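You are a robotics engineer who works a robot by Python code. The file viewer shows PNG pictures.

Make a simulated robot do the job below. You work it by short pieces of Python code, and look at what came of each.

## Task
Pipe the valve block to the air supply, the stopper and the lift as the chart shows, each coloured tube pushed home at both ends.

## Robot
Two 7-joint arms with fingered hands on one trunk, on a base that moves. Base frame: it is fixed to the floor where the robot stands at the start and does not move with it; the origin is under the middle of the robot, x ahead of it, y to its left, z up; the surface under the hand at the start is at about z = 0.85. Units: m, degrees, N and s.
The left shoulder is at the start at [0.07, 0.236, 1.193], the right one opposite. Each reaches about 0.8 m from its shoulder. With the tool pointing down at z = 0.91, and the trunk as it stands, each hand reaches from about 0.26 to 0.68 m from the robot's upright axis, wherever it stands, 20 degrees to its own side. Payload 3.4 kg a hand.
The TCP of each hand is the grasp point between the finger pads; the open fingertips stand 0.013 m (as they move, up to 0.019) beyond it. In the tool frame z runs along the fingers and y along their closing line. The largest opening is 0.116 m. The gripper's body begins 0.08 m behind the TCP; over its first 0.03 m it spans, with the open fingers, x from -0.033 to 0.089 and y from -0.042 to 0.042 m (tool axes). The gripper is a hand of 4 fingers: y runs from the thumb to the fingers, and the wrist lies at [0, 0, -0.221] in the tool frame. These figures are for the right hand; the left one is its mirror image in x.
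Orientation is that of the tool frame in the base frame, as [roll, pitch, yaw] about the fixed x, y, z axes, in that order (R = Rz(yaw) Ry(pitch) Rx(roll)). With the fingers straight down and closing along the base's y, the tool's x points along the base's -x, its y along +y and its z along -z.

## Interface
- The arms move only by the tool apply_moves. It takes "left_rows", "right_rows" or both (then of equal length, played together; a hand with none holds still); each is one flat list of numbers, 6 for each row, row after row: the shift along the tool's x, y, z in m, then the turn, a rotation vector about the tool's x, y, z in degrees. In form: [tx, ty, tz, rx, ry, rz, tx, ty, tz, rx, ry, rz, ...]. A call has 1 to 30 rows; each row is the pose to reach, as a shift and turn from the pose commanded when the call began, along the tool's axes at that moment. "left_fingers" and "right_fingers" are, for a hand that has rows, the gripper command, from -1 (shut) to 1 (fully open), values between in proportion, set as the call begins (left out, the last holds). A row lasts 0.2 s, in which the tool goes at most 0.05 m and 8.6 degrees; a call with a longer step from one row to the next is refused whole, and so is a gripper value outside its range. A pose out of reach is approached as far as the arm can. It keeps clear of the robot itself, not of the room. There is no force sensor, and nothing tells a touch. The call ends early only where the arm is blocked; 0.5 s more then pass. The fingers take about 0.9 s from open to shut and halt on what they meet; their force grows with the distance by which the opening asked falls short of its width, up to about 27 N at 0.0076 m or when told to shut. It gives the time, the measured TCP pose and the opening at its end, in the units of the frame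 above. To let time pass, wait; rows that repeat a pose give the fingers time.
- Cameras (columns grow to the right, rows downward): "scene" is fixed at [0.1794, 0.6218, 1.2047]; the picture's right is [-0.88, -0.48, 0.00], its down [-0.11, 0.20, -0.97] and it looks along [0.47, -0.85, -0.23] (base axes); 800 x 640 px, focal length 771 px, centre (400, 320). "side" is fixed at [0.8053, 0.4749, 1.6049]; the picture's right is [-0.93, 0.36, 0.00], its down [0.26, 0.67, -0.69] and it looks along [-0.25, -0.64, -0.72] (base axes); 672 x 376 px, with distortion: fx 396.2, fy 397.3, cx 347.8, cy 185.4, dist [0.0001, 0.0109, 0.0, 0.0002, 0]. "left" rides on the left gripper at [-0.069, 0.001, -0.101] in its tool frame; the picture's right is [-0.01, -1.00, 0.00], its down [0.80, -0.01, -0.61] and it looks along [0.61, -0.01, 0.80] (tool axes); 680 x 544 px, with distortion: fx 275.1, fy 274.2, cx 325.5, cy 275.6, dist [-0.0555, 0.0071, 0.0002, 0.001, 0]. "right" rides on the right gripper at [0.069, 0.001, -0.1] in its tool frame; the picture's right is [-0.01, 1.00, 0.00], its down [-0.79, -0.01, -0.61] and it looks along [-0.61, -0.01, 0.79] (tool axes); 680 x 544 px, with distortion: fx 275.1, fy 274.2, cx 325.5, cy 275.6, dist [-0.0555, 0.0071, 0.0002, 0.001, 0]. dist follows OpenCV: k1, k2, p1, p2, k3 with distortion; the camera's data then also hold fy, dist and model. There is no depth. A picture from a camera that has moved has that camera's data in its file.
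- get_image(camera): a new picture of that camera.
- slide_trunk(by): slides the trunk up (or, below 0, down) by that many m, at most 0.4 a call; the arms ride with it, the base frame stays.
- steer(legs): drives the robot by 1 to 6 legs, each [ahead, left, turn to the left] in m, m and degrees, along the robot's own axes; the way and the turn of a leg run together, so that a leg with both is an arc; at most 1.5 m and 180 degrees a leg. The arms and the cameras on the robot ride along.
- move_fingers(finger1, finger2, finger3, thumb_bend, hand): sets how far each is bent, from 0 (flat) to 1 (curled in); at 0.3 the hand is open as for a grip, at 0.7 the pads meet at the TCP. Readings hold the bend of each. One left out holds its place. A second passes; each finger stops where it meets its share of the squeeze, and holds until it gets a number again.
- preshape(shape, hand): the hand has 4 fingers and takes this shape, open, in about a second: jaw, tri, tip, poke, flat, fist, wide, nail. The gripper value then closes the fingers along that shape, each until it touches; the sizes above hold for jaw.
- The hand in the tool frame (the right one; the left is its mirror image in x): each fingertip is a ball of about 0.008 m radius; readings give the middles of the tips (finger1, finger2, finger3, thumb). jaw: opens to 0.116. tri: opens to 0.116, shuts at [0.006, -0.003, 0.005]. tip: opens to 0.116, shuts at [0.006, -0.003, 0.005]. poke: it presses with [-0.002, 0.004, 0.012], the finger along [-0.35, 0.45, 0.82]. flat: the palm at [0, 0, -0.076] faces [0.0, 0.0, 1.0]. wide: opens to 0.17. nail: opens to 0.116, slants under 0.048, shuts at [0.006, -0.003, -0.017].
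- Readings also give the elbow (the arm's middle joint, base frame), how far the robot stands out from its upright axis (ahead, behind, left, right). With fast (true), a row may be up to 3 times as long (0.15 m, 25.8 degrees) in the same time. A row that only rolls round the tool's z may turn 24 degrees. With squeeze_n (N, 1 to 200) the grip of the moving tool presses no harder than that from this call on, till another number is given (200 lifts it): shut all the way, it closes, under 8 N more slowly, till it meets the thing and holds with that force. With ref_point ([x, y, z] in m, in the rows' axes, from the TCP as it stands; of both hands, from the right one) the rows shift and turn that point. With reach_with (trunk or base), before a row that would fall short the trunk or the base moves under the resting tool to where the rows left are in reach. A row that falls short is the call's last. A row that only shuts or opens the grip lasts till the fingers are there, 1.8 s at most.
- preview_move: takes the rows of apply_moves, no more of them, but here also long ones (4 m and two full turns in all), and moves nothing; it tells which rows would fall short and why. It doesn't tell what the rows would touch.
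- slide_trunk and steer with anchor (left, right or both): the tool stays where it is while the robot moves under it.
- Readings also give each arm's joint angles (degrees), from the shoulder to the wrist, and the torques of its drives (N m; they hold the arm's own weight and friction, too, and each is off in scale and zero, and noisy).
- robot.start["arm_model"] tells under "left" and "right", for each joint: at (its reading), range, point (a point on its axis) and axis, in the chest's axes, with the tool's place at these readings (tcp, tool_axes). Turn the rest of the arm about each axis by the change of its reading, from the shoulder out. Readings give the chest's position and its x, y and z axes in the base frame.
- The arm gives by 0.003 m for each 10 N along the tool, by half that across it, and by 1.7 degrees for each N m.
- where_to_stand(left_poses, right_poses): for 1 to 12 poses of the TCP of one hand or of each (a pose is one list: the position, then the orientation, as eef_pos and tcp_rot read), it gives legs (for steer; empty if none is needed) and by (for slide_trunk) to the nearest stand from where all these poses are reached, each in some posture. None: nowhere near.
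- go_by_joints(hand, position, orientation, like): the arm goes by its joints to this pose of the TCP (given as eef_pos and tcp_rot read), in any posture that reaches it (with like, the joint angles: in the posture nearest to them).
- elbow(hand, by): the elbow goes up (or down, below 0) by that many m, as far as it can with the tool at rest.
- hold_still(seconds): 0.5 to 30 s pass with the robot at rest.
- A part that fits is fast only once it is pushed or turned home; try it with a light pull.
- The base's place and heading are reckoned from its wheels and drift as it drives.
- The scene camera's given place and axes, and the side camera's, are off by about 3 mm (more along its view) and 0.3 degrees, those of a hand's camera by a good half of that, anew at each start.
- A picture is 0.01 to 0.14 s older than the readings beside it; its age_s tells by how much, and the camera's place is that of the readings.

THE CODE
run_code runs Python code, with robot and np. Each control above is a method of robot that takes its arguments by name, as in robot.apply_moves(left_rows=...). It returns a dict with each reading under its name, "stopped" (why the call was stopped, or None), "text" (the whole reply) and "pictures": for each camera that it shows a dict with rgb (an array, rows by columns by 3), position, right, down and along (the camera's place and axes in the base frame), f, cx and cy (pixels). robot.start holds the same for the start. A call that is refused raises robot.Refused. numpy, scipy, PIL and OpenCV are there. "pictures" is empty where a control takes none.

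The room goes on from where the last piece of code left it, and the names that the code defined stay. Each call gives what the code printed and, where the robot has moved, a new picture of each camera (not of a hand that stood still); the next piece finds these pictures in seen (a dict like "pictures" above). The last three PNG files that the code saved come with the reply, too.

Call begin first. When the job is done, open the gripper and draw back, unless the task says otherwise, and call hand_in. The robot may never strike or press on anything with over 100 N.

Request:
begin()

```text
The code runs in /workdir/runs/start0.
t: 0.0
left_eef_pos: [0.4375, 0.0673, 1.1583]
left_tcp_rot: [-179.9, 0.0, -179.9]
left_gripper_width: 0.116
left_shape: jaw
left_bend: [0.3, 0.3, 0.3, 0.3]
left_fingertips: [[-0.0186, 0.0659, 0.0049], [0.0188, 0.0662, 0.0046], [0.0193, -0.0662, 0.006], [-0.0194, -0.0661, 0.0046]]
left_joint angles: [109.9, 26.3, -81.0, 92.4, -70.8, 106.4, -19.7]
left_joint torques: [13.49, 0.39, 6.47, -1.74, 0.0, 0.19, 0.15]
left_elbow: [0.3101, 0.3297, 1.2848]
right_eef_pos: [0.3573, -0.3139, 1.1656]
right_tcp_rot: [179.9, -0.1, 180.0]
right_gripper_width: 0.1162
right_shape: jaw
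right_bend: [0.3, 0.3, 0.3, 0.3]
right_fingertips: [[0.0185, 0.0666, 0.005], [-0.02, 0.0666, 0.0044], [-0.019, -0.0665, 0.0044], [0.0187, -0.066, 0.0046]]
right_joint angles: [0.5, 120.6, 23.8, 116.4, -52.0, 95.2, 124.7]
right_joint torques: [4.8, 7.8, 4.98, -3.74, 0.0, 0.1, 0.01]
right_elbow: [0.0955, -0.4644, 1.3419]
trunk travel left (down, up): [-0.7, 0.24]
robot x, y, heading: [0.0006, -0.0009, -0.0]
stands out: [0.532, 0.263, 0.397, 0.544]
chest position: [0.0031, -0.0021, 1.1945]
chest axes: [[1.0, 0.0, -0.0023], [0.0, 1.0, 0.0009], [0.0023, -0.0009, 1.0]]
at 0 s; pictures: scene, right, left, side
```

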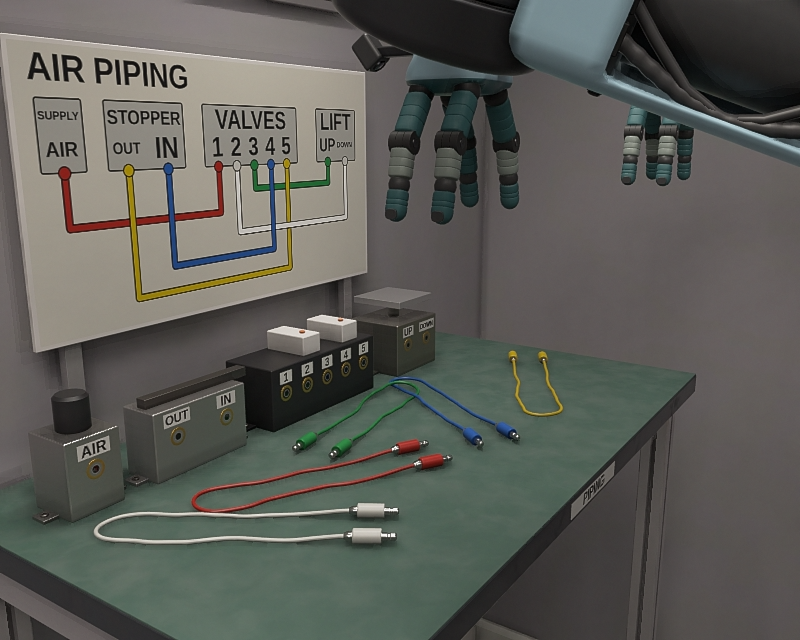

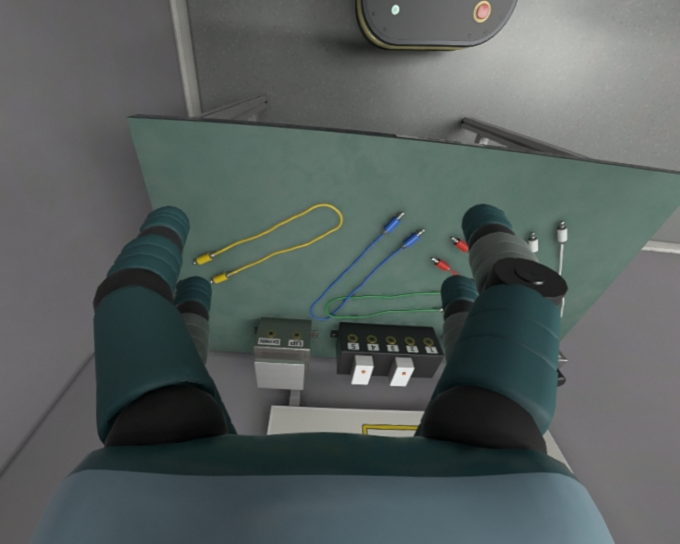

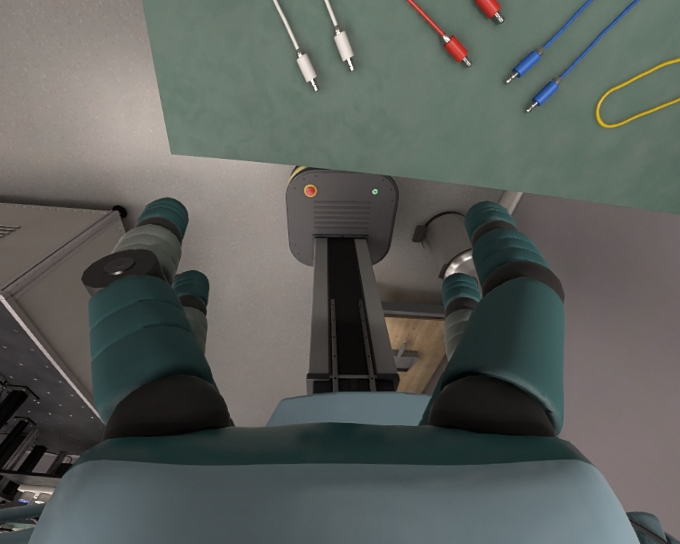

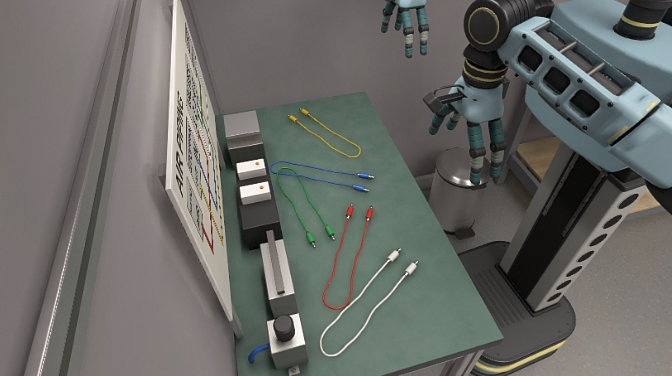

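```python
import numpy as np, cv2
from PIL import Image
s=robot.start
print(s.keys())
for k,v in s['pictures'].items():
    print(k,{a:(b if a!='rgb' else b.shape) for a,b in v.items()})
print(s['arm_model'])
im=s['pictures']['scene']['rgb']
Image.fromarray(im[20:340,0:400]).resize((1200,960),Image.LANCZOS).save('a.png')
Image.fromarray(im[270:570,0:560]).resize((1680,900),Image.LANCZOS).save('b.png')
```

```text
dict_keys(['stopped', 'text', 't', 'left_eef_pos', 'left_tcp_rot', 'left_gripper_width', 'left_shape', 'left_bend', 'left_fingertips', 'left_joint angles', 'left_joint torques', 'left_elbow', 'right_eef_pos', 'right_tcp_rot', 'right_gripper_width', 'right_shape', 'right_bend', 'right_fingertips', 'right_joint angles', 'right_joint torques', 'right_elbow', 'trunk travel left (down, up)', 'robot x, y, heading', 'stands out', 'chest position', 'chest axes', 'pictures', 'arm_model'])
scene {'position': array([0.1794, 0.6218, 1.2047]), 'right': array([-0.8772, -0.4802,  0.    ]), 'down': array([-0.1116,  0.2039, -0.9726]), 'along': array([ 0.467 , -0.8532, -0.2324]), 'f': 770.9, 'cx': 400.0, 'cy': 320.0, 'age_s': 0.04, 'rgb': (640, 800, 3)}
right {'position': array([ 0.289 , -0.3142,  1.2657]), 'right': array([0.0085, 1.    , 0.002 ]), 'down': array([ 0.7963, -0.0079,  0.6049]), 'along': array([ 0.6049, -0.0035, -0.7964]), 'f': 275.1, 'cx': 325.5, 'cy': 275.6, 'fy': 274.2, 'dist': array([-0.0555,  0.0071,  0.0002,  0.001 ,  0.    ]), 'model': 'radial', 'age_s': 0.03, 'rgb': (544, 680, 3)}
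left {'position': array([0.5052, 0.071 , 1.2589]), 'right': array([ 0.0111, -1.    , -0.0012]), 'down': array([-0.7949, -0.0096,  0.6067]), 'along': array([-0.6066, -0.0057, -0.795 ]), 'f': 275.1, 'cx': 325.5, 'cy': 275.6, 'fy': 274.2, 'dist': array([-0.0555,  0.0071,  0.0002,  0.001 ,  0.    ]), 'model': 'radial', 'age_s': 0.03, 'rgb': (544, 680, 3)}
side {'position': array([0.8053, 0.4749, 1.6049]), 'right': array([-0.9323,  0.3616,  0.    ]), 'down': array([ 0.2612,  0.6736, -0.6914]), 'along': array([-0.25  , -0.6446, -0.7225]), 'f': 396.2, 'cx': 347.8, 'cy': 185.4, 'fy': 397.3, 'dist': array([0.0001, 0.0109, 0.    , 0.0002, 0.    ]), 'model': 'radial', 'age_s': 0.042, 'rgb': (376, 672, 3)}
{'left': {'at': [109.91, 26.32, -81.03, 92.37, -70.84, 106.36, -19.72], 'range': [[-66.0, 170.0], [-23.0, 147.0], [-147.0, 147.0], [2.0, 144.0], [-164.0, 164.0], [-115.0, 115.0], [-172.0, 172.0]], 'point': [[0.0673, 0.1702, 0.0001], [0.0673, 0.2371, 0.0], [0.1364, 0.2735, 0.0252], [0.3078, 0.3331, 0.0925], [0.3637, 0.2571, 0.1292], [0.4303, 0.0708, 0.1879], [0.4306, 0.0707, 0.1329]], 'axis': [[0.0, -1.0, 0.0009], [-0.3427, 0.0008, 0.9394], [-0.8421, -0.4436, -0.3068], [0.4035, -0.1405, -0.9041], [-0.3228, 0.9028, -0.2843], [0.9412, 0.3379, 0.0045], [-0.0052, 0.0011, 1.0]], 'slides': [False, False, False, False, False, False, False], 'tcp': [0.4315, 0.0705, -0.0335], 'tool_axes': [[-1.0, -0.0006, -0.0052], [-0.0005, 1.0, -0.0011], [0.0052, -0.0011, -1.0]]}, 'right': {'at': [0.48, 120.6, 23.77, 116.39, -51.99, 95.16, 124.67], 'range': [[-66.0, 170.0], [-23.0, 147.0], [-147.0, 147.0], [2.0, 144.0], [-164.0, 164.0], [-115.0, 115.0], [-172.0, 172.0]], 'point': [[0.0673, -0.1681, 0.0004], [0.0673, -0.235, 0.0005], [0.0668, -0.3056, 0.0423], [0.0919, -0.4644, 0.1501], [0.1829, -0.4289, 0.1767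], [0.3519, -0.312, 0.1959], [0.3521, -0.312, 0.1409]], 'axis': [[0.0, -1.0, 0.0009], [-0.9999, 0.0, -0.0106], [-0.0054, -0.8603, 0.5098], [-0.4113, 0.4666, 0.783], [0.8189, 0.5664, 0.0927], [-0.5687, 0.8226, -0.0024], [0.0036, -0.0004, -1.0]], 'slides': [False, False, False, False, False, False, False], 'tcp': [0.3527, -0.3121, -0.0256], 'tool_axes': [[-1.0, 0.0002, -0.0036], [0.0002, 1.0, -0.0004], [0.0036, -0.0004, -1.0]]}}
at 0 s; pictures: a.png, b.png
```

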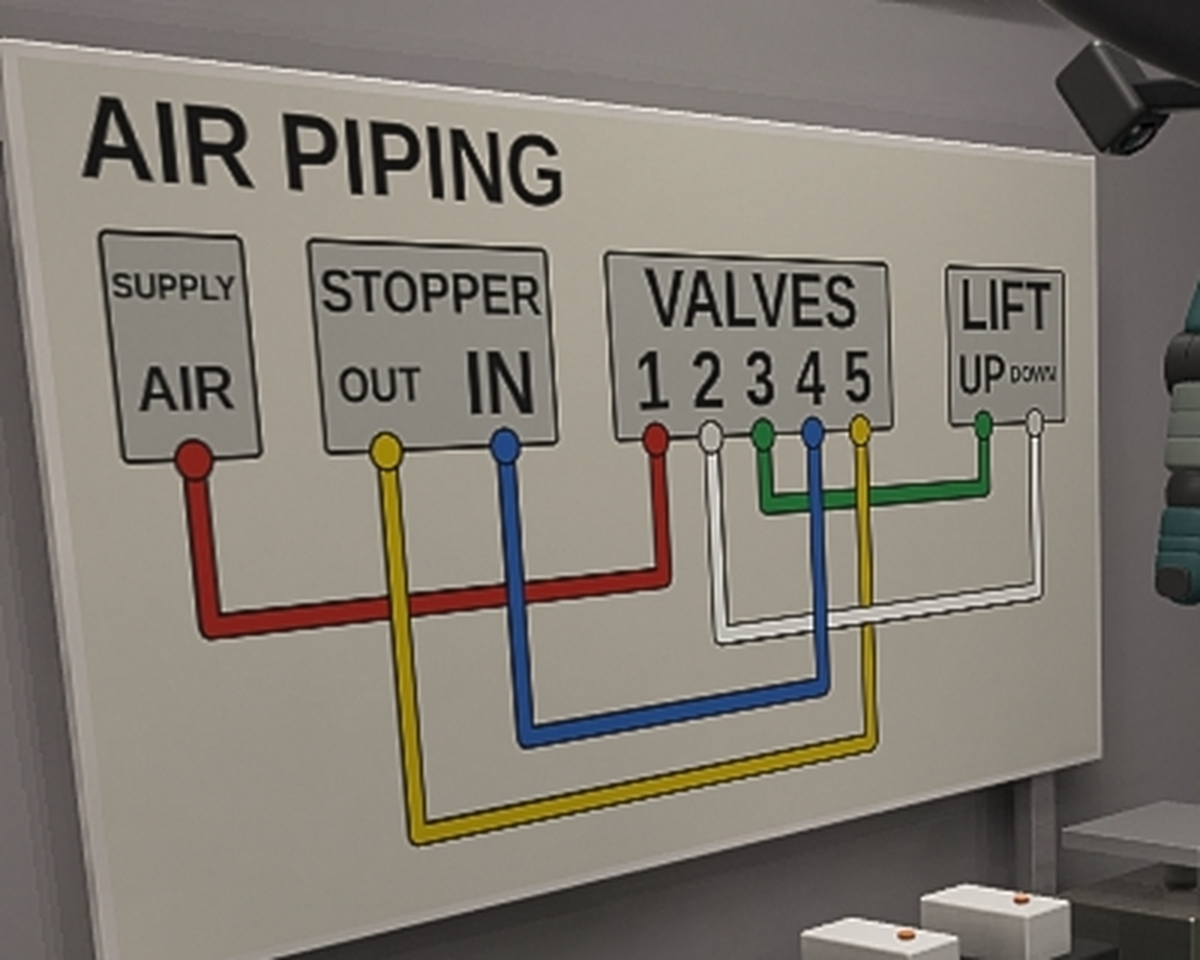

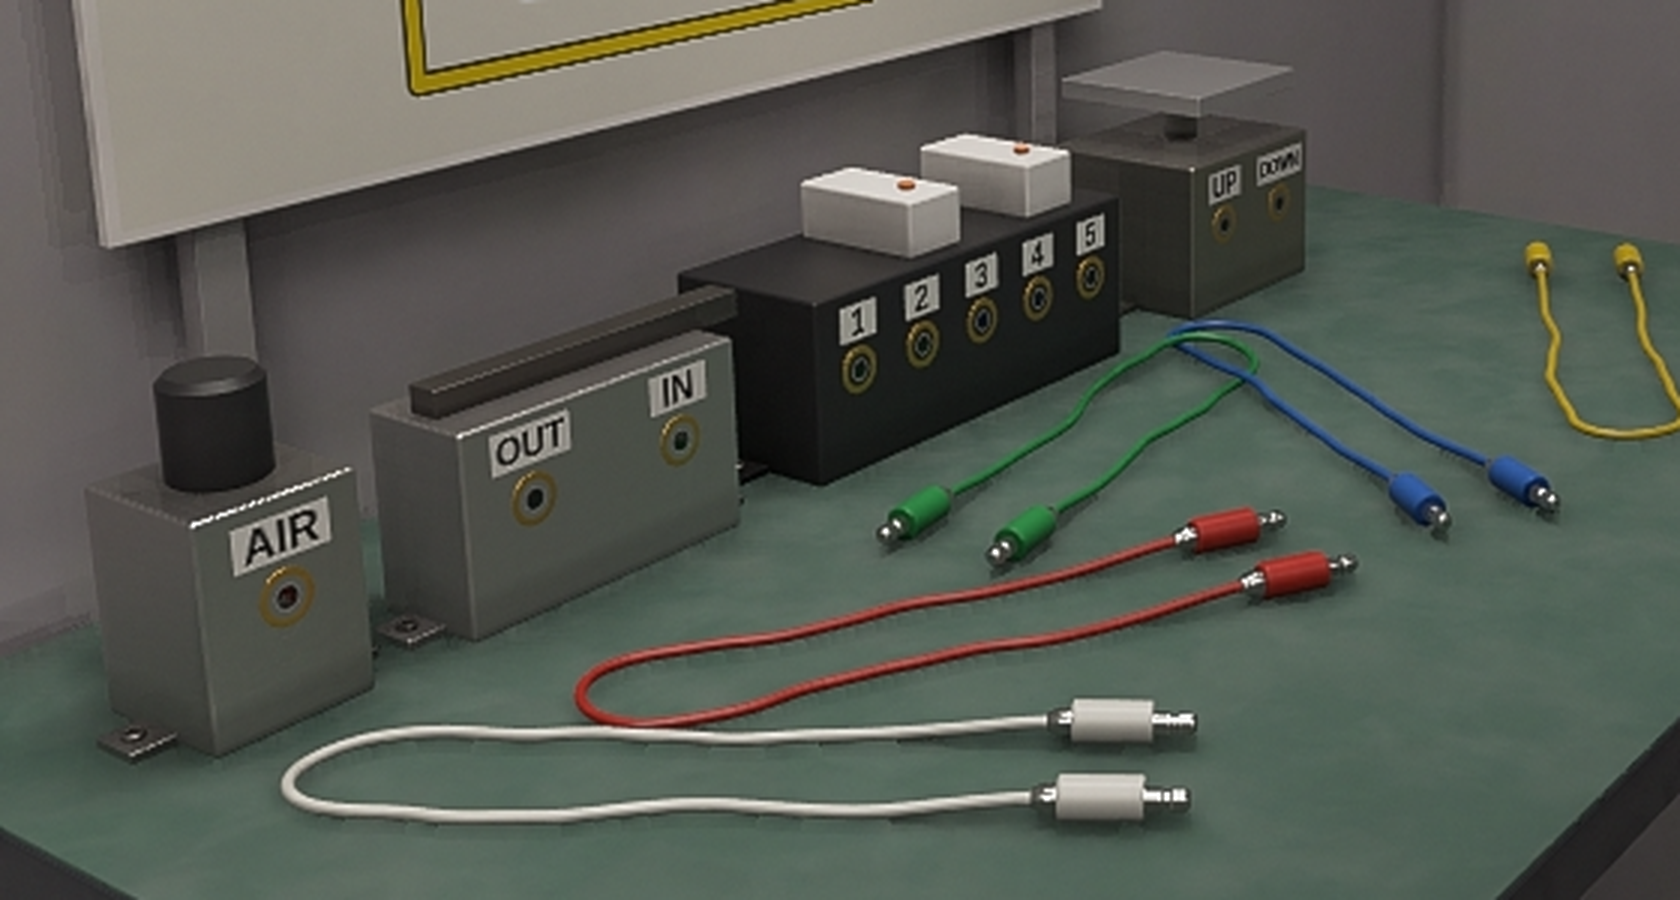

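```python
from scipy.spatial.transform import Rotation as Rot
np.set_printoptions(precision=4,suppress=True,linewidth=150)
def Kd(c):
    K=np.array([[c['f'],0,c['cx']],[0,c.get('fy',c['f']),c['cy']],[0,0,1.]])
    return K,np.array(c.get('dist',np.zeros(5)),float)
def Rc(c):
    M=np.array([c['right'],c['down'],c['along']]).T
    u,_,vt=np.linalg.svd(M); return u@vt
def ray(c,u,v):
    K,d=Kd(c)
    p=cv2.undistortPointsIter(np.array([[[u,v]]],float),K,d,None,None,(3,50,1e-9))[0,0]
    r=Rc(c)@np.array([p[0],p[1],1.]); return np.array(c['position'],float),r/np.linalg.norm(r)
def proj(c,P):
    K,d=Kd(c); P=np.atleast_2d(P).astype(float)
    q=(P-c['position'])@Rc(c)
    return cv2.projectPoints(q,np.zeros(3),np.zeros(3),K,d)[0].reshape(-1,2)
def onz(c,u,v,z):
    o,r=ray(c,u,v); return o+r*(z-o[2])/r[2]
def tri(obs):
    A=np.zeros((3,3));b=np.zeros(3);rs=[]
    for c,u,v in obs:
        o,r=ray(c,u,v);M=np.eye(3)-np.outer(r,r);A+=M;b+=M@o;rs.append((o,M))
    P=np.linalg.solve(A,b)
    return P,np.array([np.linalg.norm(M@(P-o)) for o,M in rs])
def crop(c,x0,y0,x1,y1,k,name,grid=True,marks=None):
    im=c['rgb'] if isinstance(c,dict) else c
    x0,y0,x1,y1=[int(a) for a in (max(x0,0),max(y0,0),min(x1,im.shape[1]),min(y1,im.shape[0]))]
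    o=cv2.resize(np.ascontiguousarray(im[y0:y1,x0:x1]),None,fx=k,fy=k,interpolation=cv2.INTER_CUBIC)
    if grid:
        st=10 if k>=5 else 20 if k>=3 else 50
        for x in range((x0//st+1)*st,x1,st):
            X=int((x-x0+.5)*k);cv2.line(o,(X,0),(X,10),(255,255,0),1);cv2.putText(o,str(x),(X-12,22),0,.38,(255,255,0),1)
        for y in range((y0//st+1)*st,y1,st):
            Y=int((y-y0+.5)*k);cv2.line(o,(0,Y),(10,Y),(255,255,0),1);cv2.putText(o,str(y),(12,Y+4),0,.38,(255,255,0),1)
    if marks is not None:
        for m in marks:
            cv2.drawMarker(o,(int((m[0]-x0+.5)*k),int((m[1]-y0+.5)*k)),(255,0,255),0,9,1)
    if name: Image.fromarray(o).save(name)
    return o
P0=s['pictures']
crop(P0['right'],180,180,580,400,4,'a.png')
crop(P0['side'],200,80,460,376,4,'b.png')
sc=P0['scene']
```

```text
at 0 s; pictures: a.png, b.png
```

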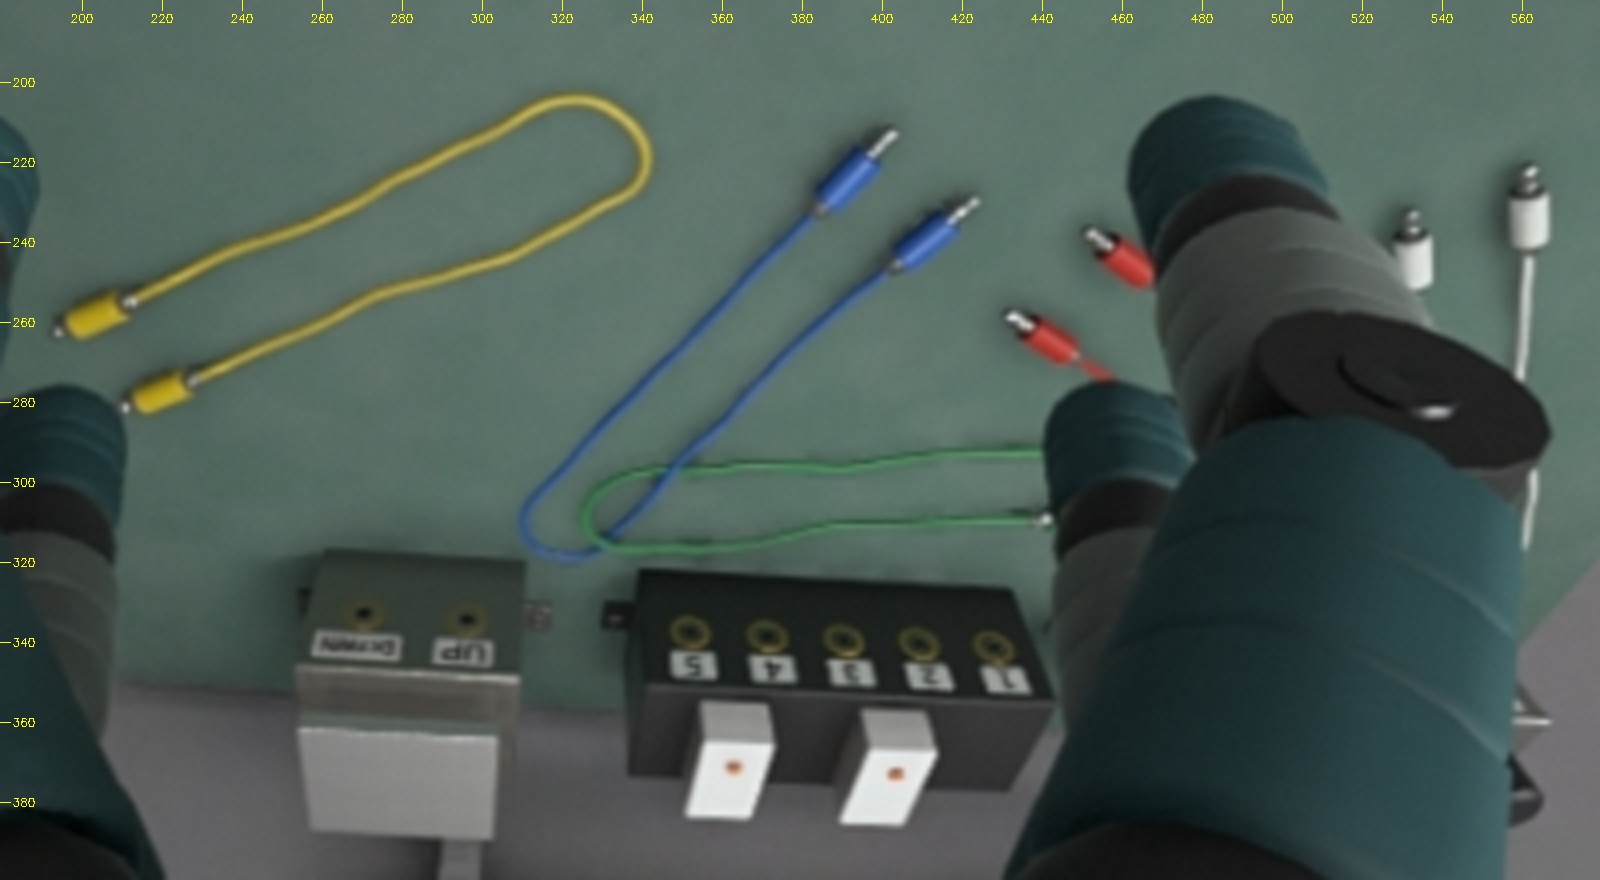

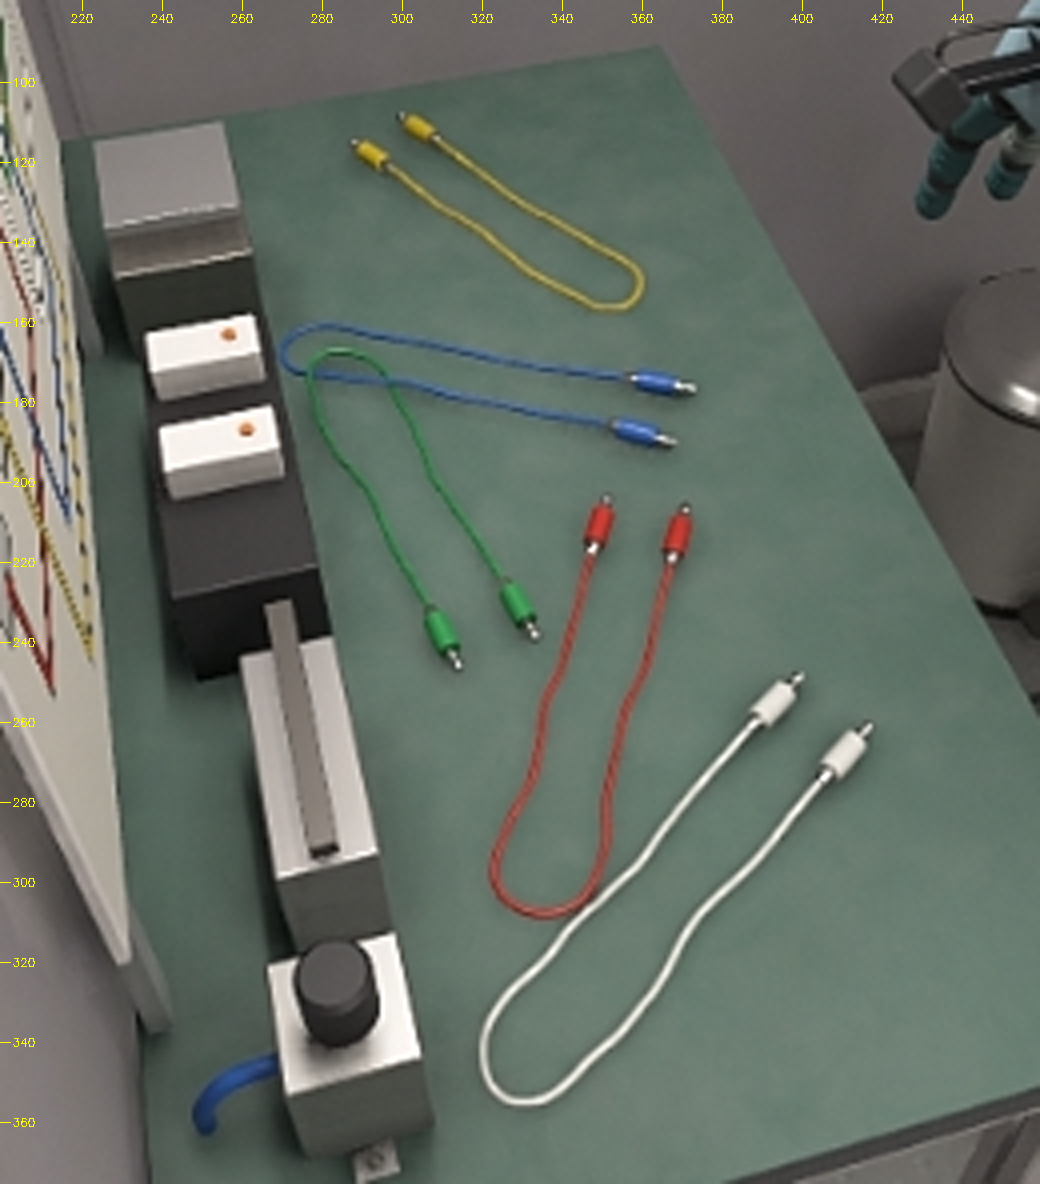

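```python
def sb(x,y): return (x/3-.5+0.17,270+y/3-.5+0.17)
def ra(x,y): return (180+x/4-.5,180+y/4-.5)
def sd(x,y): return (200+x/4-.5,80+y/4-.5)
R0=P0['right'];SD=P0['side'];L0=P0['left']
ports={'V1':((858,369),(993,648)),'V2':((922,343),(918,643)),'V3':((982,320),(843,640)),'V4':((1038,297),(767,636)),'V5':((1090,275),(690,632)),'UP':((1224,223),(467,619)),'DOWN':((1279,202),(363,612))}
for k,(a,b) in ports.items():
    print(k,*tri([(sc,*sb(*a)),(R0,*ra(*b))]))
pl={'y1':((1538,256),(372,155),(160,392)),'y2':((1628,256),(418,127),(95,316)),'b1':((1415,497),(637,432),(925,241)),'b2':((1515,478),(656,382),(848,180)),'r1':((1225,528),(600,523),(1048,338)),'w2':((1100,796),(845,753),(1528,218)),'w1':((1112,720),(773,703),None),'r2':((1292,573),(677,532),None),'g1':((922,510),(442,632),None),'g2':((1027,529),(518,604),None)}
for k,(a,b,c) in pl.items():
    o=[(sc,*sb(*a)),(SD,*sd(*b))]+([(R0,*ra(*c))] if c else [])
    print(k,*tri(o))
for k,a in {'AIR':(287,596),'OUT':(534,497),'IN':(680,440)}.items():
    print(k,[onz(sc,*sb(*a),z) for z in (0.895,0.90,0.905,0.91)])
for k,a in {'airL':(216,756),'airR':(372,686),'stL':(475,638),'stR':(738,523),'vL':(820,485),'vR':(1119,352),'lL':(1192,317),'lR':(1304,269)}.items():
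    print(k,onz(sc,*sb(*a),0.85))
for u,v in [(696,375),(430,638),(0,545)]: print(onz(sc,u,v,.85))
for u,v in [(364,92),(503,338),(215,115),(237,370)]: print(onz(SD,u,v,.85))
```

```text
V1 [ 0.7404 -0.1056  0.8973] [0.0023 0.0023]
V2 [ 0.7362 -0.1455  0.8973] [0.0018 0.0018]
V3 [ 0.7323 -0.1849  0.8975] [0.0021 0.0021]
V4 [ 0.7282 -0.2243  0.8979] [0.002 0.002]
V5 [ 0.7245 -0.2637  0.8983] [0.0017 0.0017]
UP [ 0.7135 -0.3759  0.8981] [0.0017 0.0017]
DOWN [ 0.7084 -0.4276  0.8978] [0.0017 0.0017]
y1 [ 0.6005 -0.5186  0.8592] [0.0039 0.0035 0.0029]
y2 [ 0.5568 -0.5379  0.8603] [0.0041 0.0042 0.0035]
b1 [ 0.5211 -0.1727  0.859 ] [0.0034 0.0024 0.0022]
b2 [ 0.4925 -0.2094  0.8597] [0.0028 0.0023 0.0019]
r1 [ 0.5717 -0.1083  0.8598] [0.0032 0.0028 0.0024]
w2 [0.5082 0.0893 0.8596] [0.0031 0.0009 0.0026]
w1 [0.5295 0.0432 0.8557] [0.0011 0.0011]
r2 [ 0.5309 -0.0899  0.8551] [0.0002 0.0002]
g1 [ 0.6869 -0.0729  0.854 ] [0.0021 0.0021]
g2 [ 0.6391 -0.0753  0.8548] [0.002 0.002]
AIR [array([0.7642, 0.1611, 0.895 ]), array([0.7547, 0.1685, 0.9   ]), array([0.7453, 0.176 , 0.905 ]), array([0.7358, 0.1834, 0.91  ])]
OUT [array([0.7557, 0.0611, 0.895 ]), array([0.7464, 0.0702, 0.9   ]), array([0.7371, 0.0793, 0.905 ]), array([0.7278, 0.0883, 0.91  ])]
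IN [array([ 0.7487, -0.0077,  0.895 ]), array([0.7395, 0.0024, 0.9   ]), array([0.7303, 0.0126, 0.905 ]), array([0.7211, 0.0228, 0.91  ])]
airL [0.7706 0.1881 0.85  ]
airR [0.7653 0.1303 0.85  ]
stL [0.7626 0.0868 0.85  ]
stR [ 0.7492 -0.0388  0.85  ]
vL [ 0.7458 -0.0865  0.85  ]
vR [ 0.726  -0.2941  0.85  ]
lL [ 0.7221 -0.3601  0.85  ]
lR [ 0.7104 -0.4649  0.85  ]
[ 0.3231 -0.5804  0.85  ]
[0.3959 0.1808 0.85  ]
[0.7906 0.2477 0.85  ]
[ 0.3341 -0.5877  0.85  ]
[0.4121 0.2879 0.85  ]
[ 0.8257 -0.6388  0.85  ]
[0.9007 0.1617 0.85  ]
at 0 s; pictures: none, as the robot has not moved
```

```python
for u,v in [(385,48),(440,50),(500,30),(360,20),(517,0)]: print('base',onz(R0,u,v,0.15),onz(R0,u,v,0.25))
for u,v in [(268,100),(463,122)]: print('leg',onz(R0,u,v,0.0))
for u,v in [(290,200),(397,200),(300,262),(385,262),(315,238),(370,238)]: print('baseL',onz(L0,u,v,0.2))
crop(R0,150,0,680,200,3,'a.png')
outs=[]
for sh in ['tri','tip','nail']:
    r=robot.preshape(shape=sh,hand='left')
    print(sh,r['left_fingertips'],r['left_gripper_width'])
    r=robot.apply_moves(left_rows=[0]*6,left_fingers=-0.7)
    print(sh,r['left_fingertips'],r['left_gripper_width'],r['left_bend'])
    a=crop(r['pictures']['scene'],340,40,560,260,2,None,False)
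    b=cv2.resize(r['pictures']['left']['rgb'],(550,440))
    outs.append(np.hstack([a,b]))
Image.fromarray(np.vstack(outs)).save('b.png')
```

```text
base [ 0.2199 -0.1216  0.15  ] [ 0.2261 -0.1388  0.25  ]
base [0.2232 0.0571 0.15  ] [0.2291 0.0238 0.25  ]
base [0.1673 0.2374 0.15  ] [0.1782 0.1879 0.25  ]
base [ 0.1496 -0.2058  0.15  ] [ 0.1621 -0.2155  0.25  ]
base [0.0942 0.2661 0.15  ] [0.1117 0.214  0.25  ]
leg [ 0.3734 -0.5402  0.    ]
leg [0.4541 0.256  0.    ]
baseL [0.0789 0.2104 0.2   ]
baseL [ 0.0846 -0.2199  0.2   ]
baseL [-0.2241  0.1833  0.2   ]
baseL [-0.2192 -0.2138  0.2   ]
baseL [-0.0951  0.1118  0.2   ]
baseL [-0.0921 -0.1297  0.2   ]
tri [[-0.0186, 0.0659, 0.0049], [0.0188, 0.0662, 0.0046], [0.0193, -0.0662, 0.006], [-0.0194, -0.0661, 0.0046]] 0.116
tri [[-0.0187, 0.0165, 0.0043], [0.0195, 0.0176, 0.0036], [0.0187, -0.0175, 0.0039], [-0.0182, -0.0157, 0.0042]] 0.0187 [0.64, 0.64, 0.64, 0.64]
Traceback (most recent call last):
  File "code4", line 12, in <module>
    a=crop(r['pictures']['scene'],340,40,560,260,2,None,False)
           ~~~~~~~~~~~~~^^^^^^^^^
KeyError: 'scene'
at 4 s; pictures: scene, left, side, a.png
```

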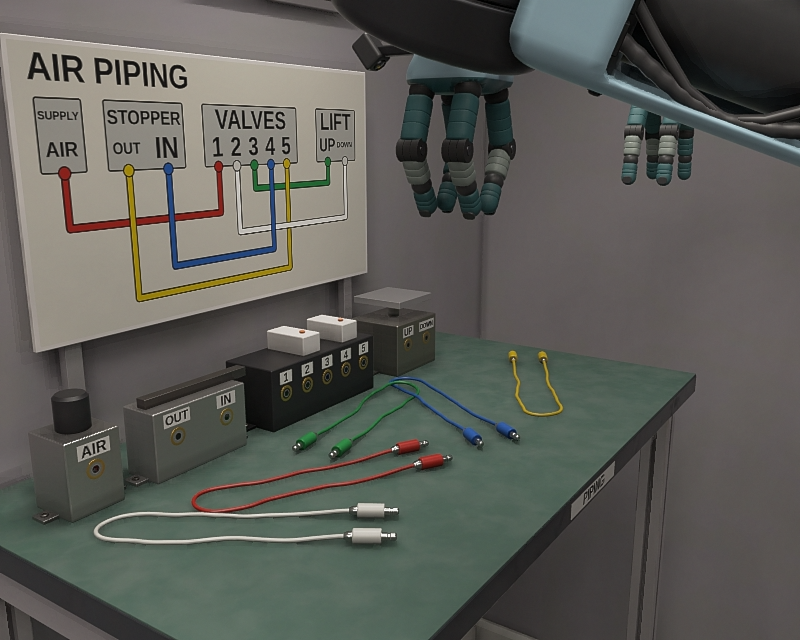

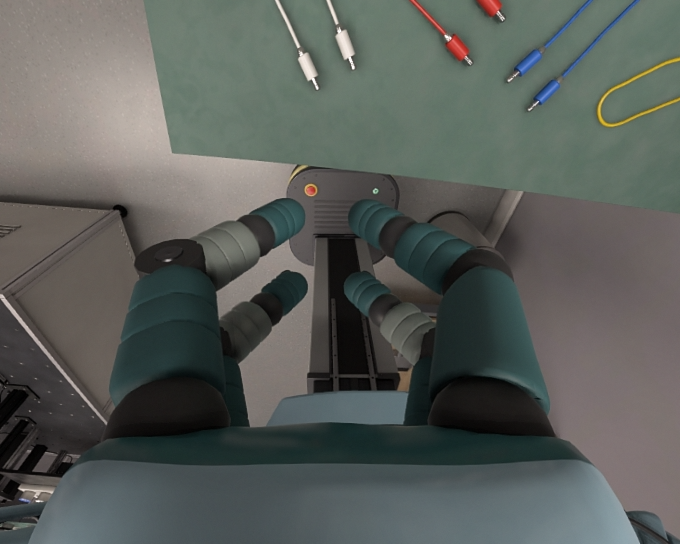

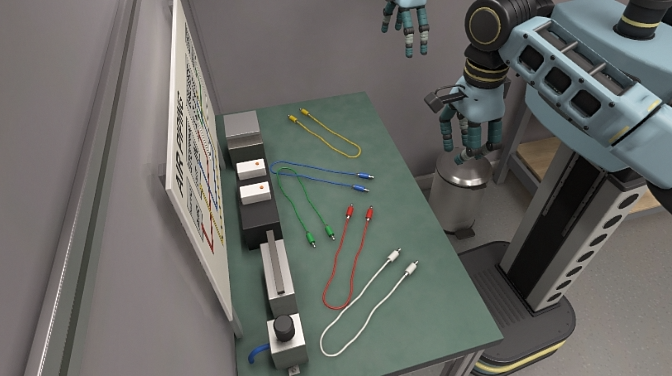

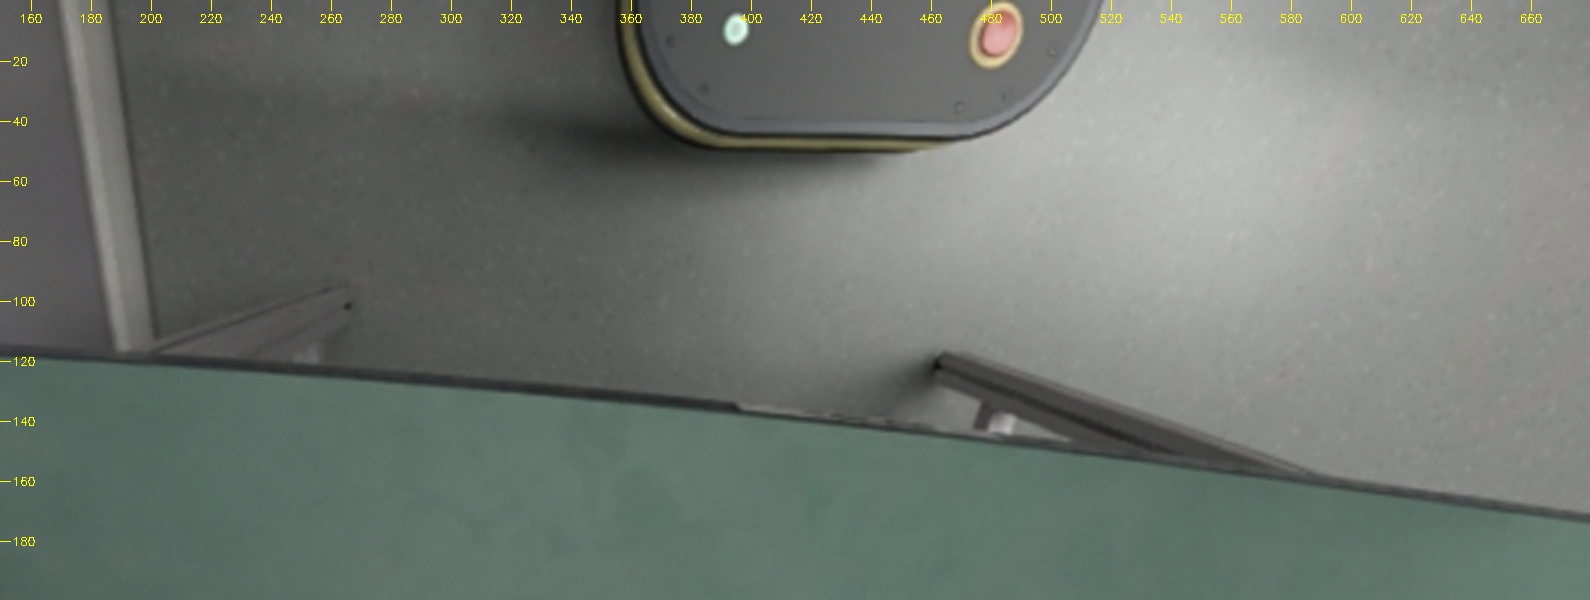

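```python
def img(n):
    r=robot.get_image(camera=n); return r['pictures'][n]
outs=[]
for sh in ['tri','tip','nail']:
    r=robot.preshape(shape=sh,hand='left')
    for g in (-0.3,-0.55,-0.75,-1):
        r=robot.apply_moves(left_rows=[0]*12,left_fingers=g)
        print(sh,g,r['left_fingertips'],r['left_gripper_width'],r['left_bend'])
        if g==-0.75:
            a=crop(img('scene'),340,40,560,260,2,None,False)
            b=cv2.resize(img('left')['rgb'],(550,440))
            outs.append(np.hstack([a,b]))
Image.fromarray(np.vstack(outs)).save('b.png')
print(r['text'])
```

```text
tri -0.3 [[-0.0192, 0.0278, 0.0045], [0.0186, 0.0285, 0.0054], [0.0194, -0.0283, 0.0042], [-0.0186, -0.0277, 0.0052]] 0.0394 [0.56, 0.56, 0.56, 0.56]
tri -0.55 [[-0.0191, 0.0209, 0.004], [0.0198, 0.0206, 0.0043], [0.0187, -0.0199, 0.0037], [-0.019, -0.0205, 0.0047]] 0.0267 [0.62, 0.62, 0.62, 0.6]
tri -0.75 [[-0.0191, 0.0117, 0.0027], [0.0189, 0.0124, 0.0045], [0.0185, -0.0111, 0.0025], [-0.0189, -0.0143, 0.0043]] 0.0136 [0.68, 0.67, 0.68, 0.65]
tri -1 [[-0.019, 0.0064, 0.0039], [0.0196, 0.0035, 0.0042], [0.0189, -0.005, 0.0037], [-0.0188, -0.0034, 0.0042]] 0.0002 [0.71, 0.72, 0.71, 0.7]
tip -0.3 [[-0.0188, 0.0281, 0.005], [0.0184, 0.0282, 0.0055], [0.0196, -0.0282, 0.0047], [-0.0191, -0.0275, 0.0046]] 0.0388 [0.56, 0.56, 0.56, 0.56]
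tip -0.55 [[-0.0191, 0.019, 0.0059], [0.0196, 0.0194, 0.0043], [0.019, -0.0197, 0.0054], [-0.019, -0.0195, 0.0051]] 0.0249 [0.62, 0.62, 0.62, 0.61]
tip -0.75 [[-0.0195, 0.0146, 0.0048], [0.0191, 0.0139, 0.0048], [0.0186, -0.0131, 0.0032], [-0.0188, -0.0152, 0.0045]] 0.014 [0.66, 0.66, 0.66, 0.65]
tip -1 [[-0.0189, 0.0053, 0.0046], [0.019, 0.004, 0.0044], [0.0195, -0.0056, 0.0041], [-0.0192, -0.0038, 0.0034]] 0.0001 [0.71, 0.72, 0.71, 0.71]
nail -0.3 [[-0.0186, 0.0246, -0.015], [0.0193, 0.0255, -0.0147], [0.0196, -0.0251, -0.016], [-0.0201, -0.0256, -0.0161]] 0.0388 [0.61, 0.61, 0.62, 0.48]
nail -0.55 [[-0.0188, 0.019, -0.0182], [0.0193, 0.0207, -0.0181], [0.0188, -0.0201, -0.0183], [-0.0185, -0.02, -0.0186]] 0.026 [0.66, 0.66, 0.67, 0.48]
nail -0.75 [[-0.0191, 0.0143, -0.0181], [0.0186, 0.0156, -0.0181], [0.0189, -0.015, -0.0182], [-0.0193, -0.0156, -0.0167]] 0.0143 [0.71, 0.71, 0.71, 0.48]
nail -1 [[-0.0188, 0.0056, -0.019], [0.0193, 0.0052, -0.0189], [0.0193, -0.0049, -0.0182], [-0.0192, -0.0049, -0.0187]] 0.0 [0.77, 0.77, 0.77, 0.56]
t: 24.1
left_eef_pos: [0.4359, 0.0696, 1.1593]
left_tcp_rot: [180.0, 0.0, -179.9]
left_gripper_width: 0.0
left_shape: nail
left_bend: [0.77, 0.77, 0.77, 0.56]
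left_fingertips: [[-0.0188, 0.0056, -0.019], [0.0193, 0.0052, -0.0189], [0.0193, -0.0049, -0.0182], [-0.0192, -0.0049, -0.0187]]
left_joint angles: [110.0, 26.6, -80.9, 92.7, -70.7, 106.5, -19.6]
left_joint torques: [13.22, 0.37, 6.14, -1.8, -0.02, 0.22, 0.12]
left_elbow: [0.3089, 0.3343, 1.2853]
right_eef_pos: [0.3573, -0.3134, 1.1666]
right_tcp_rot: [179.9, -0.1, 180.0]
right_gripper_width: 0.1162
right_shape: jaw
right_bend: [0.3, 0.3, 0.3, 0.3]
right_fingertips: [[0.0185, 0.0666, 0.005], [-0.02, 0.0666, 0.0044], [-0.019, -0.0665, 0.0044], [0.0187, -0.066, 0.0046]]
right_joint angles: [0.5, 120.6, 23.8, 116.4, -51.9, 95.2, 124.7]
right_joint torques: [4.79, 7.94, 4.94, -3.72, 0.02, 0.07, 0.04]
right_elbow: [0.0955, -0.4644, 1.3419]
left joints allow a turn about the tool's z of: [150.0, -220.0]
trunk travel left (down, up): [-0.7, 0.24]
robot x, y, heading: [0.0006, -0.0009, -0.0]
stands out: [0.531, 0.263, 0.398, 0.544]
chest position: [0.0031, -0.002, 1.1945]
chest axes: [[1.0, 0.0, -0.0023], [0.0, 1.0, 0.0009], [0.0023, -0.0009, 1.0]]
at 24 s; pictures: scene, left, side, b.png
```

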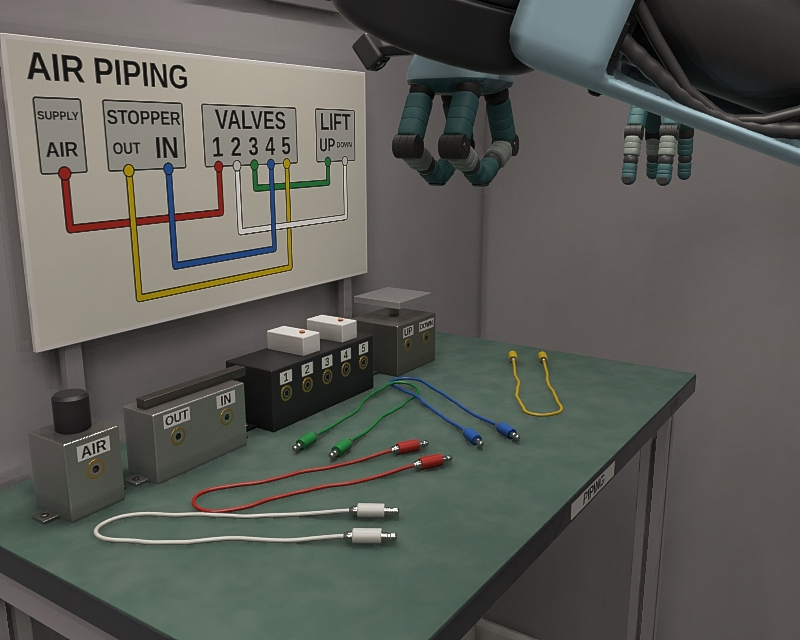

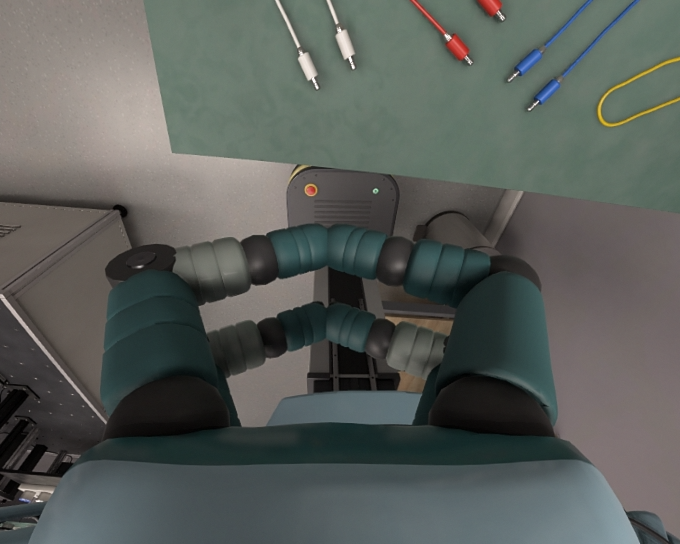

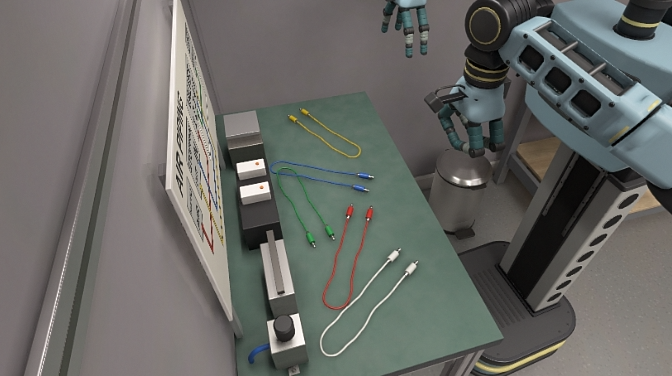

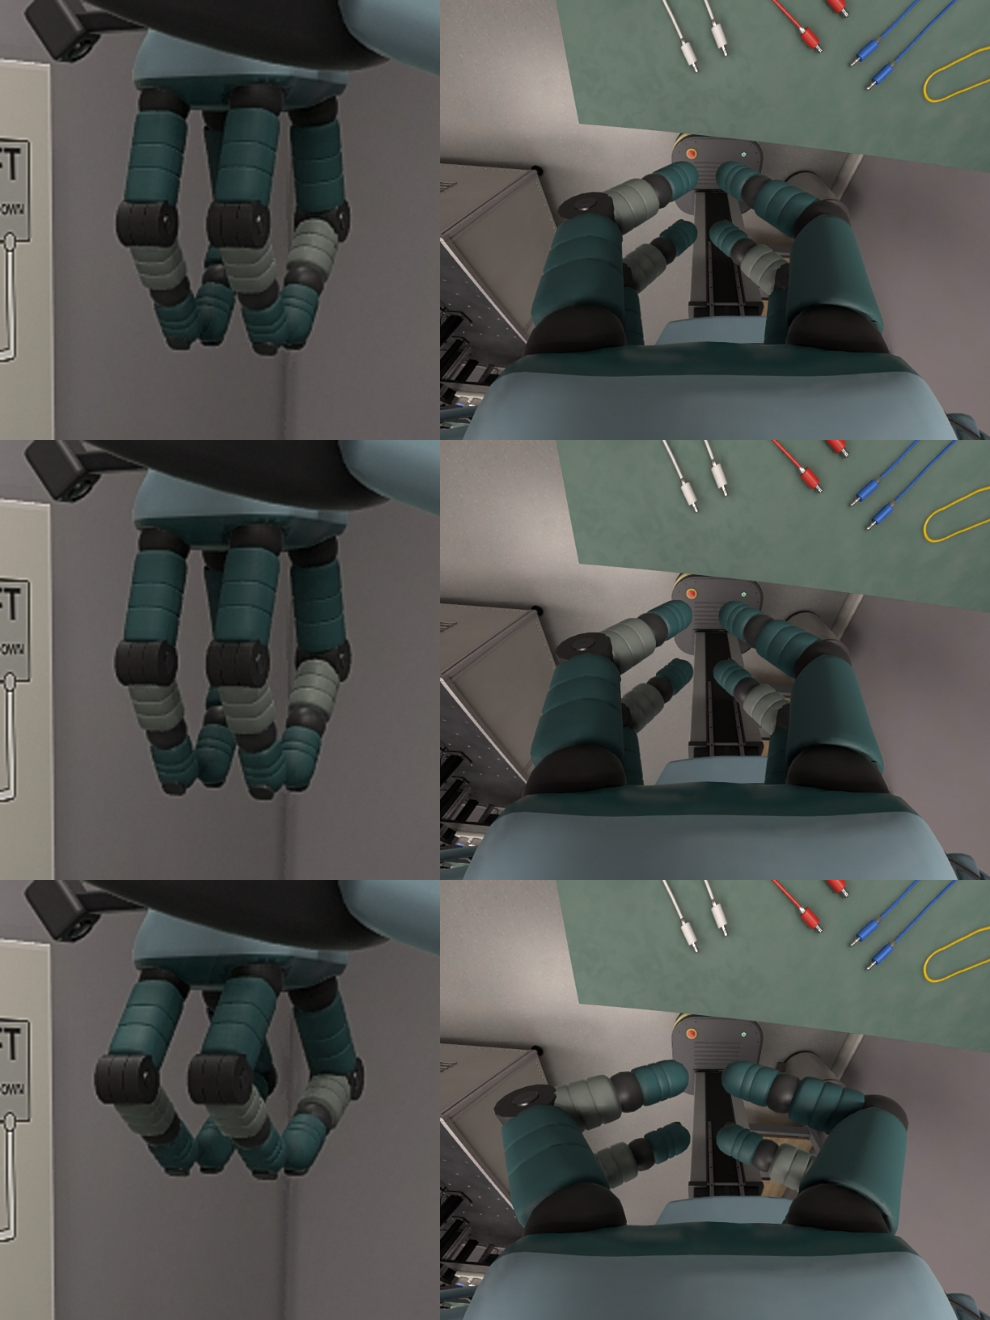

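```python
for u,v in [(187,10),(200,110)]: print('wall foot',onz(R0,u,v,0.0))
for u,v in [(415,235),(440,278),(425,225)]: print('bin foot',onz(L0,u,v,0.0))
for u,v in [(432,215),(465,238),(475,225)]: print('bin foot side',onz(SD,u,v,0.0))
print('bin top',tri([(SD,462,168),(L0,468,268)]))
print('chart', tri([(sc,367,273),(R0,271,406)]), tri([(sc,35,351),(SD,232,321)]),tri([(sc,0,34),(SD,166,188)]))
AM=s['arm_model']
def fk(h,q,full=False):
    m=AM[h];R=np.eye(3);t=np.zeros(3);pts=[];axs=[]
    for i in range(7):
        a=np.array(m['axis'][i]);a=a/np.linalg.norm(a);p=np.array(m['point'][i])
        pts.append(R@p+t);axs.append(R@a)
        Ri=Rot.from_rotvec(a*np.radians(q[i]-m['at'][i])).as_matrix()
        t=t+R@(p-Ri@p);R=R@Ri
    P=R@np.array(m['tcp'])+t;RT=R@np.array(m['tool_axes']).T
    return (P,RT,np.array(pts),np.array(axs)) if full else (P,RT)
for h in ('left','right'):
    P,RT,pts,axs=fk(h,AM[h]['at'],True);print(h,np.linalg.norm(pts[3]-pts[1]),np.linalg.norm(pts[5]-pts[3]),np.linalg.norm(P-pts[5]))
```

```text
wall foot [ 0.0899 -0.7895 -0.    ]
wall foot [ 0.4007 -0.8213  0.    ]
bin foot [-0.1834 -0.4003  0.    ]
bin foot [-0.465  -0.6069  0.    ]
bin foot [-0.1249 -0.4398  0.    ]
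bin foot side [-0.0835 -0.5984  0.    ]
bin foot side [-0.163  -0.4094  0.    ]
bin foot side [-0.2557 -0.4609  0.    ]
bin top (array([ 0.0072, -0.3845,  0.561 ]), array([0.0011, 0.0011]))
chart (array([ 0.8153, -0.4261,  0.9929]), array([0.0034, 0.0034])) (array([0.8755, 0.1363, 0.9884]), array([0.0038, 0.0038])) (array([0.8804, 0.1298, 1.2965]), array([0.0025, 0.0025]))
left 0.27497727178805165 0.30480928463549134 0.22140345525759078
right 0.27497214404371945 0.30483339712045987 0.2215014672637633
at 24 s; pictures: none, as the robot has not moved
```

```python
ST={'r':r}
def upd(r):
    ST['r']=r
    if r.get('stopped'): print('STOPPED:',r['stopped'])
    return r
def pose(h,r=None):
    r=r or ST['r']
    return np.array(r[h+'_eef_pos'],float),Rot.from_euler('xyz',r[h+'_tcp_rot'],degrees=True).as_matrix()
def dirv(a): a=np.radians(a); return np.array([np.cos(a),np.sin(a),0.])
def GR(h,psi,pitch=0,roll=0):
    # hand frame for a plug with heading psi; pitch>0 lifts the plug's tip (fingers point forward)
    f=dirv(psi);z=np.array([0,0,-1.]);x=-f if h=='right' else f
    R=np.array([x,np.cross(z,x),z]).T
    l=np.cross([0,0,1.],f)
    R=Rot.from_rotvec(f*np.radians(roll)).as_matrix()@R
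    return Rot.from_rotvec(-l*np.radians(pitch)).as_matrix()@R
def heading(h,R=None):
    if R is None:R=pose(h)[1]
    f=-R[:,0] if h=='right' else R[:,0]
    return np.degrees(np.arctan2(f[1],f[0]))
def mkrows(h,way,step=0.03,astep=7.5,ease=True):
    P0_,R0_=pose(h);rows=[];Pa,Ra=P0_,R0_
    for Pb,Rb in way:
        Pb=np.array(Pb,float) if Pb is not None else Pa
        Rb=Ra if Rb is None else Rb
        rv=Rot.from_matrix(Ra.T@Rb).as_rotvec()
        n=max(1,int(np.ceil(max(np.linalg.norm(Pb-Pa)/step,np.degrees(np.linalg.norm(rv))/astep))))
        for i in range(1,n+1):
            rows.append((Pa+(Pb-Pa)*i/n,Ra@Rot.from_rotvec(rv*i/n).as_matrix()))
        Pa,Ra=Pb,Rb
    return rows
def relrows(ab,P,R):
    out=[]
    for p,q in ab: out+=list(R.T@(p-P))+list(Rot.from_matrix(R.T@q).as_rotvec(degrees=True))
    return [float(a) for a in out]
def go(h,way,step=0.03,astep=7.5,quiet=False,**kw):
    if isinstance(way,tuple): way=[way]
    ab=mkrows(h,way,step,astep);P,R=pose(h)
    for i in range(0,len(ab),30):
        ch=ab[i:i+30]
        r=upd(robot.apply_moves(**{h+'_rows':relrows(ch,P,R)},**kw))
        P,R=ch[-1]
        if r.get('stopped'): break
    p,q=pose(h)
    e=np.degrees(np.linalg.norm(Rot.from_matrix(q.T@ab[-1][1]).as_rotvec()))
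    if not quiet or np.linalg.norm(p-ab[-1][0])>0.004: print(h,'at',p,'err mm',(p-ab[-1][0])*1000,'deg %.2f'%e,'q',r[h+'_joint angles'])
    return r
def pre(h,way,step=0.1,astep=30):
    if isinstance(way,tuple): way=[way]
    ab=mkrows(h,way,step,astep);P,R=pose(h)
    r=robot.preview_move(**{h+'_rows':relrows(ab,P,R)});print(r['text']);return r
def grip(h,g,n=2,**kw):
    r=upd(robot.apply_moves(**{h+'_rows':[0.]*6*n,h+'_fingers':float(g)},**kw));return r
def gval(w): return w/0.058-1
upd(robot.preshape(shape='jaw',hand='left'))
go('left',[(None,GR('left',240)),([0.42,0.12,1.16],GR('left',300)),([0.40,0.17,1.16],GR('left',354))])
print(ST['r']['text'])
```

```text
left at [0.3999 0.168  1.1592] err mm [-0.1 -2.  -0.8] deg 0.30 q [133.7, 47.2, -106.0, 109.3, -57.3, 96.3, 143.8]
t: 30.6
left_eef_pos: [0.3999, 0.168, 1.1592]
left_tcp_rot: [179.8, -0.1, -6.2]
left_gripper_width: 0.1158
left_shape: jaw
left_bend: [0.3, 0.3, 0.3, 0.3]
left_fingertips: [[-0.0192, 0.066, 0.0053], [0.0189, 0.0666, 0.0054], [0.0195, -0.0653, 0.0057], [-0.0192, -0.0659, 0.0055]]
left_joint angles: [133.7, 47.2, -106.0, 109.3, -57.3, 96.3, 143.8]
left_joint torques: [11.14, -2.48, 5.54, -3.64, 0.05, 0.31, 0.14]
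left_elbow: [0.2262, 0.4189, 1.3283]
right_eef_pos: [0.3586, -0.3128, 1.165]
right_tcp_rot: [179.9, -0.1, 180.0]
right_gripper_width: 0.1162
right_shape: jaw
right_bend: [0.3, 0.3, 0.3, 0.3]
right_fingertips: [[0.0185, 0.0666, 0.005], [-0.02, 0.0666, 0.0044], [-0.019, -0.0665, 0.0044], [0.0187, -0.066, 0.0046]]
right_joint angles: [0.3, 120.7, 23.8, 116.2, -51.9, 95.1, 124.6]
right_joint torques: [4.73, 8.31, 5.0, -3.74, -0.01, 0.09, 0.02]
right_elbow: [0.0951, -0.464, 1.3424]
left joints allow a turn about the tool's z of: [320.0, -30.0]
trunk travel left (down, up): [-0.7, 0.24]
robot x, y, heading: [0.0006, -0.0009, -0.0]
stands out: [0.447, 0.263, 0.487, 0.543]
chest position: [0.0026, -0.0008, 1.1929]
chest axes: [[1.0, 0.0, -0.002], [0.0, 1.0, 0.0005], [0.002, -0.0005, 1.0]]
at 31 s; pictures: scene, left, side
```

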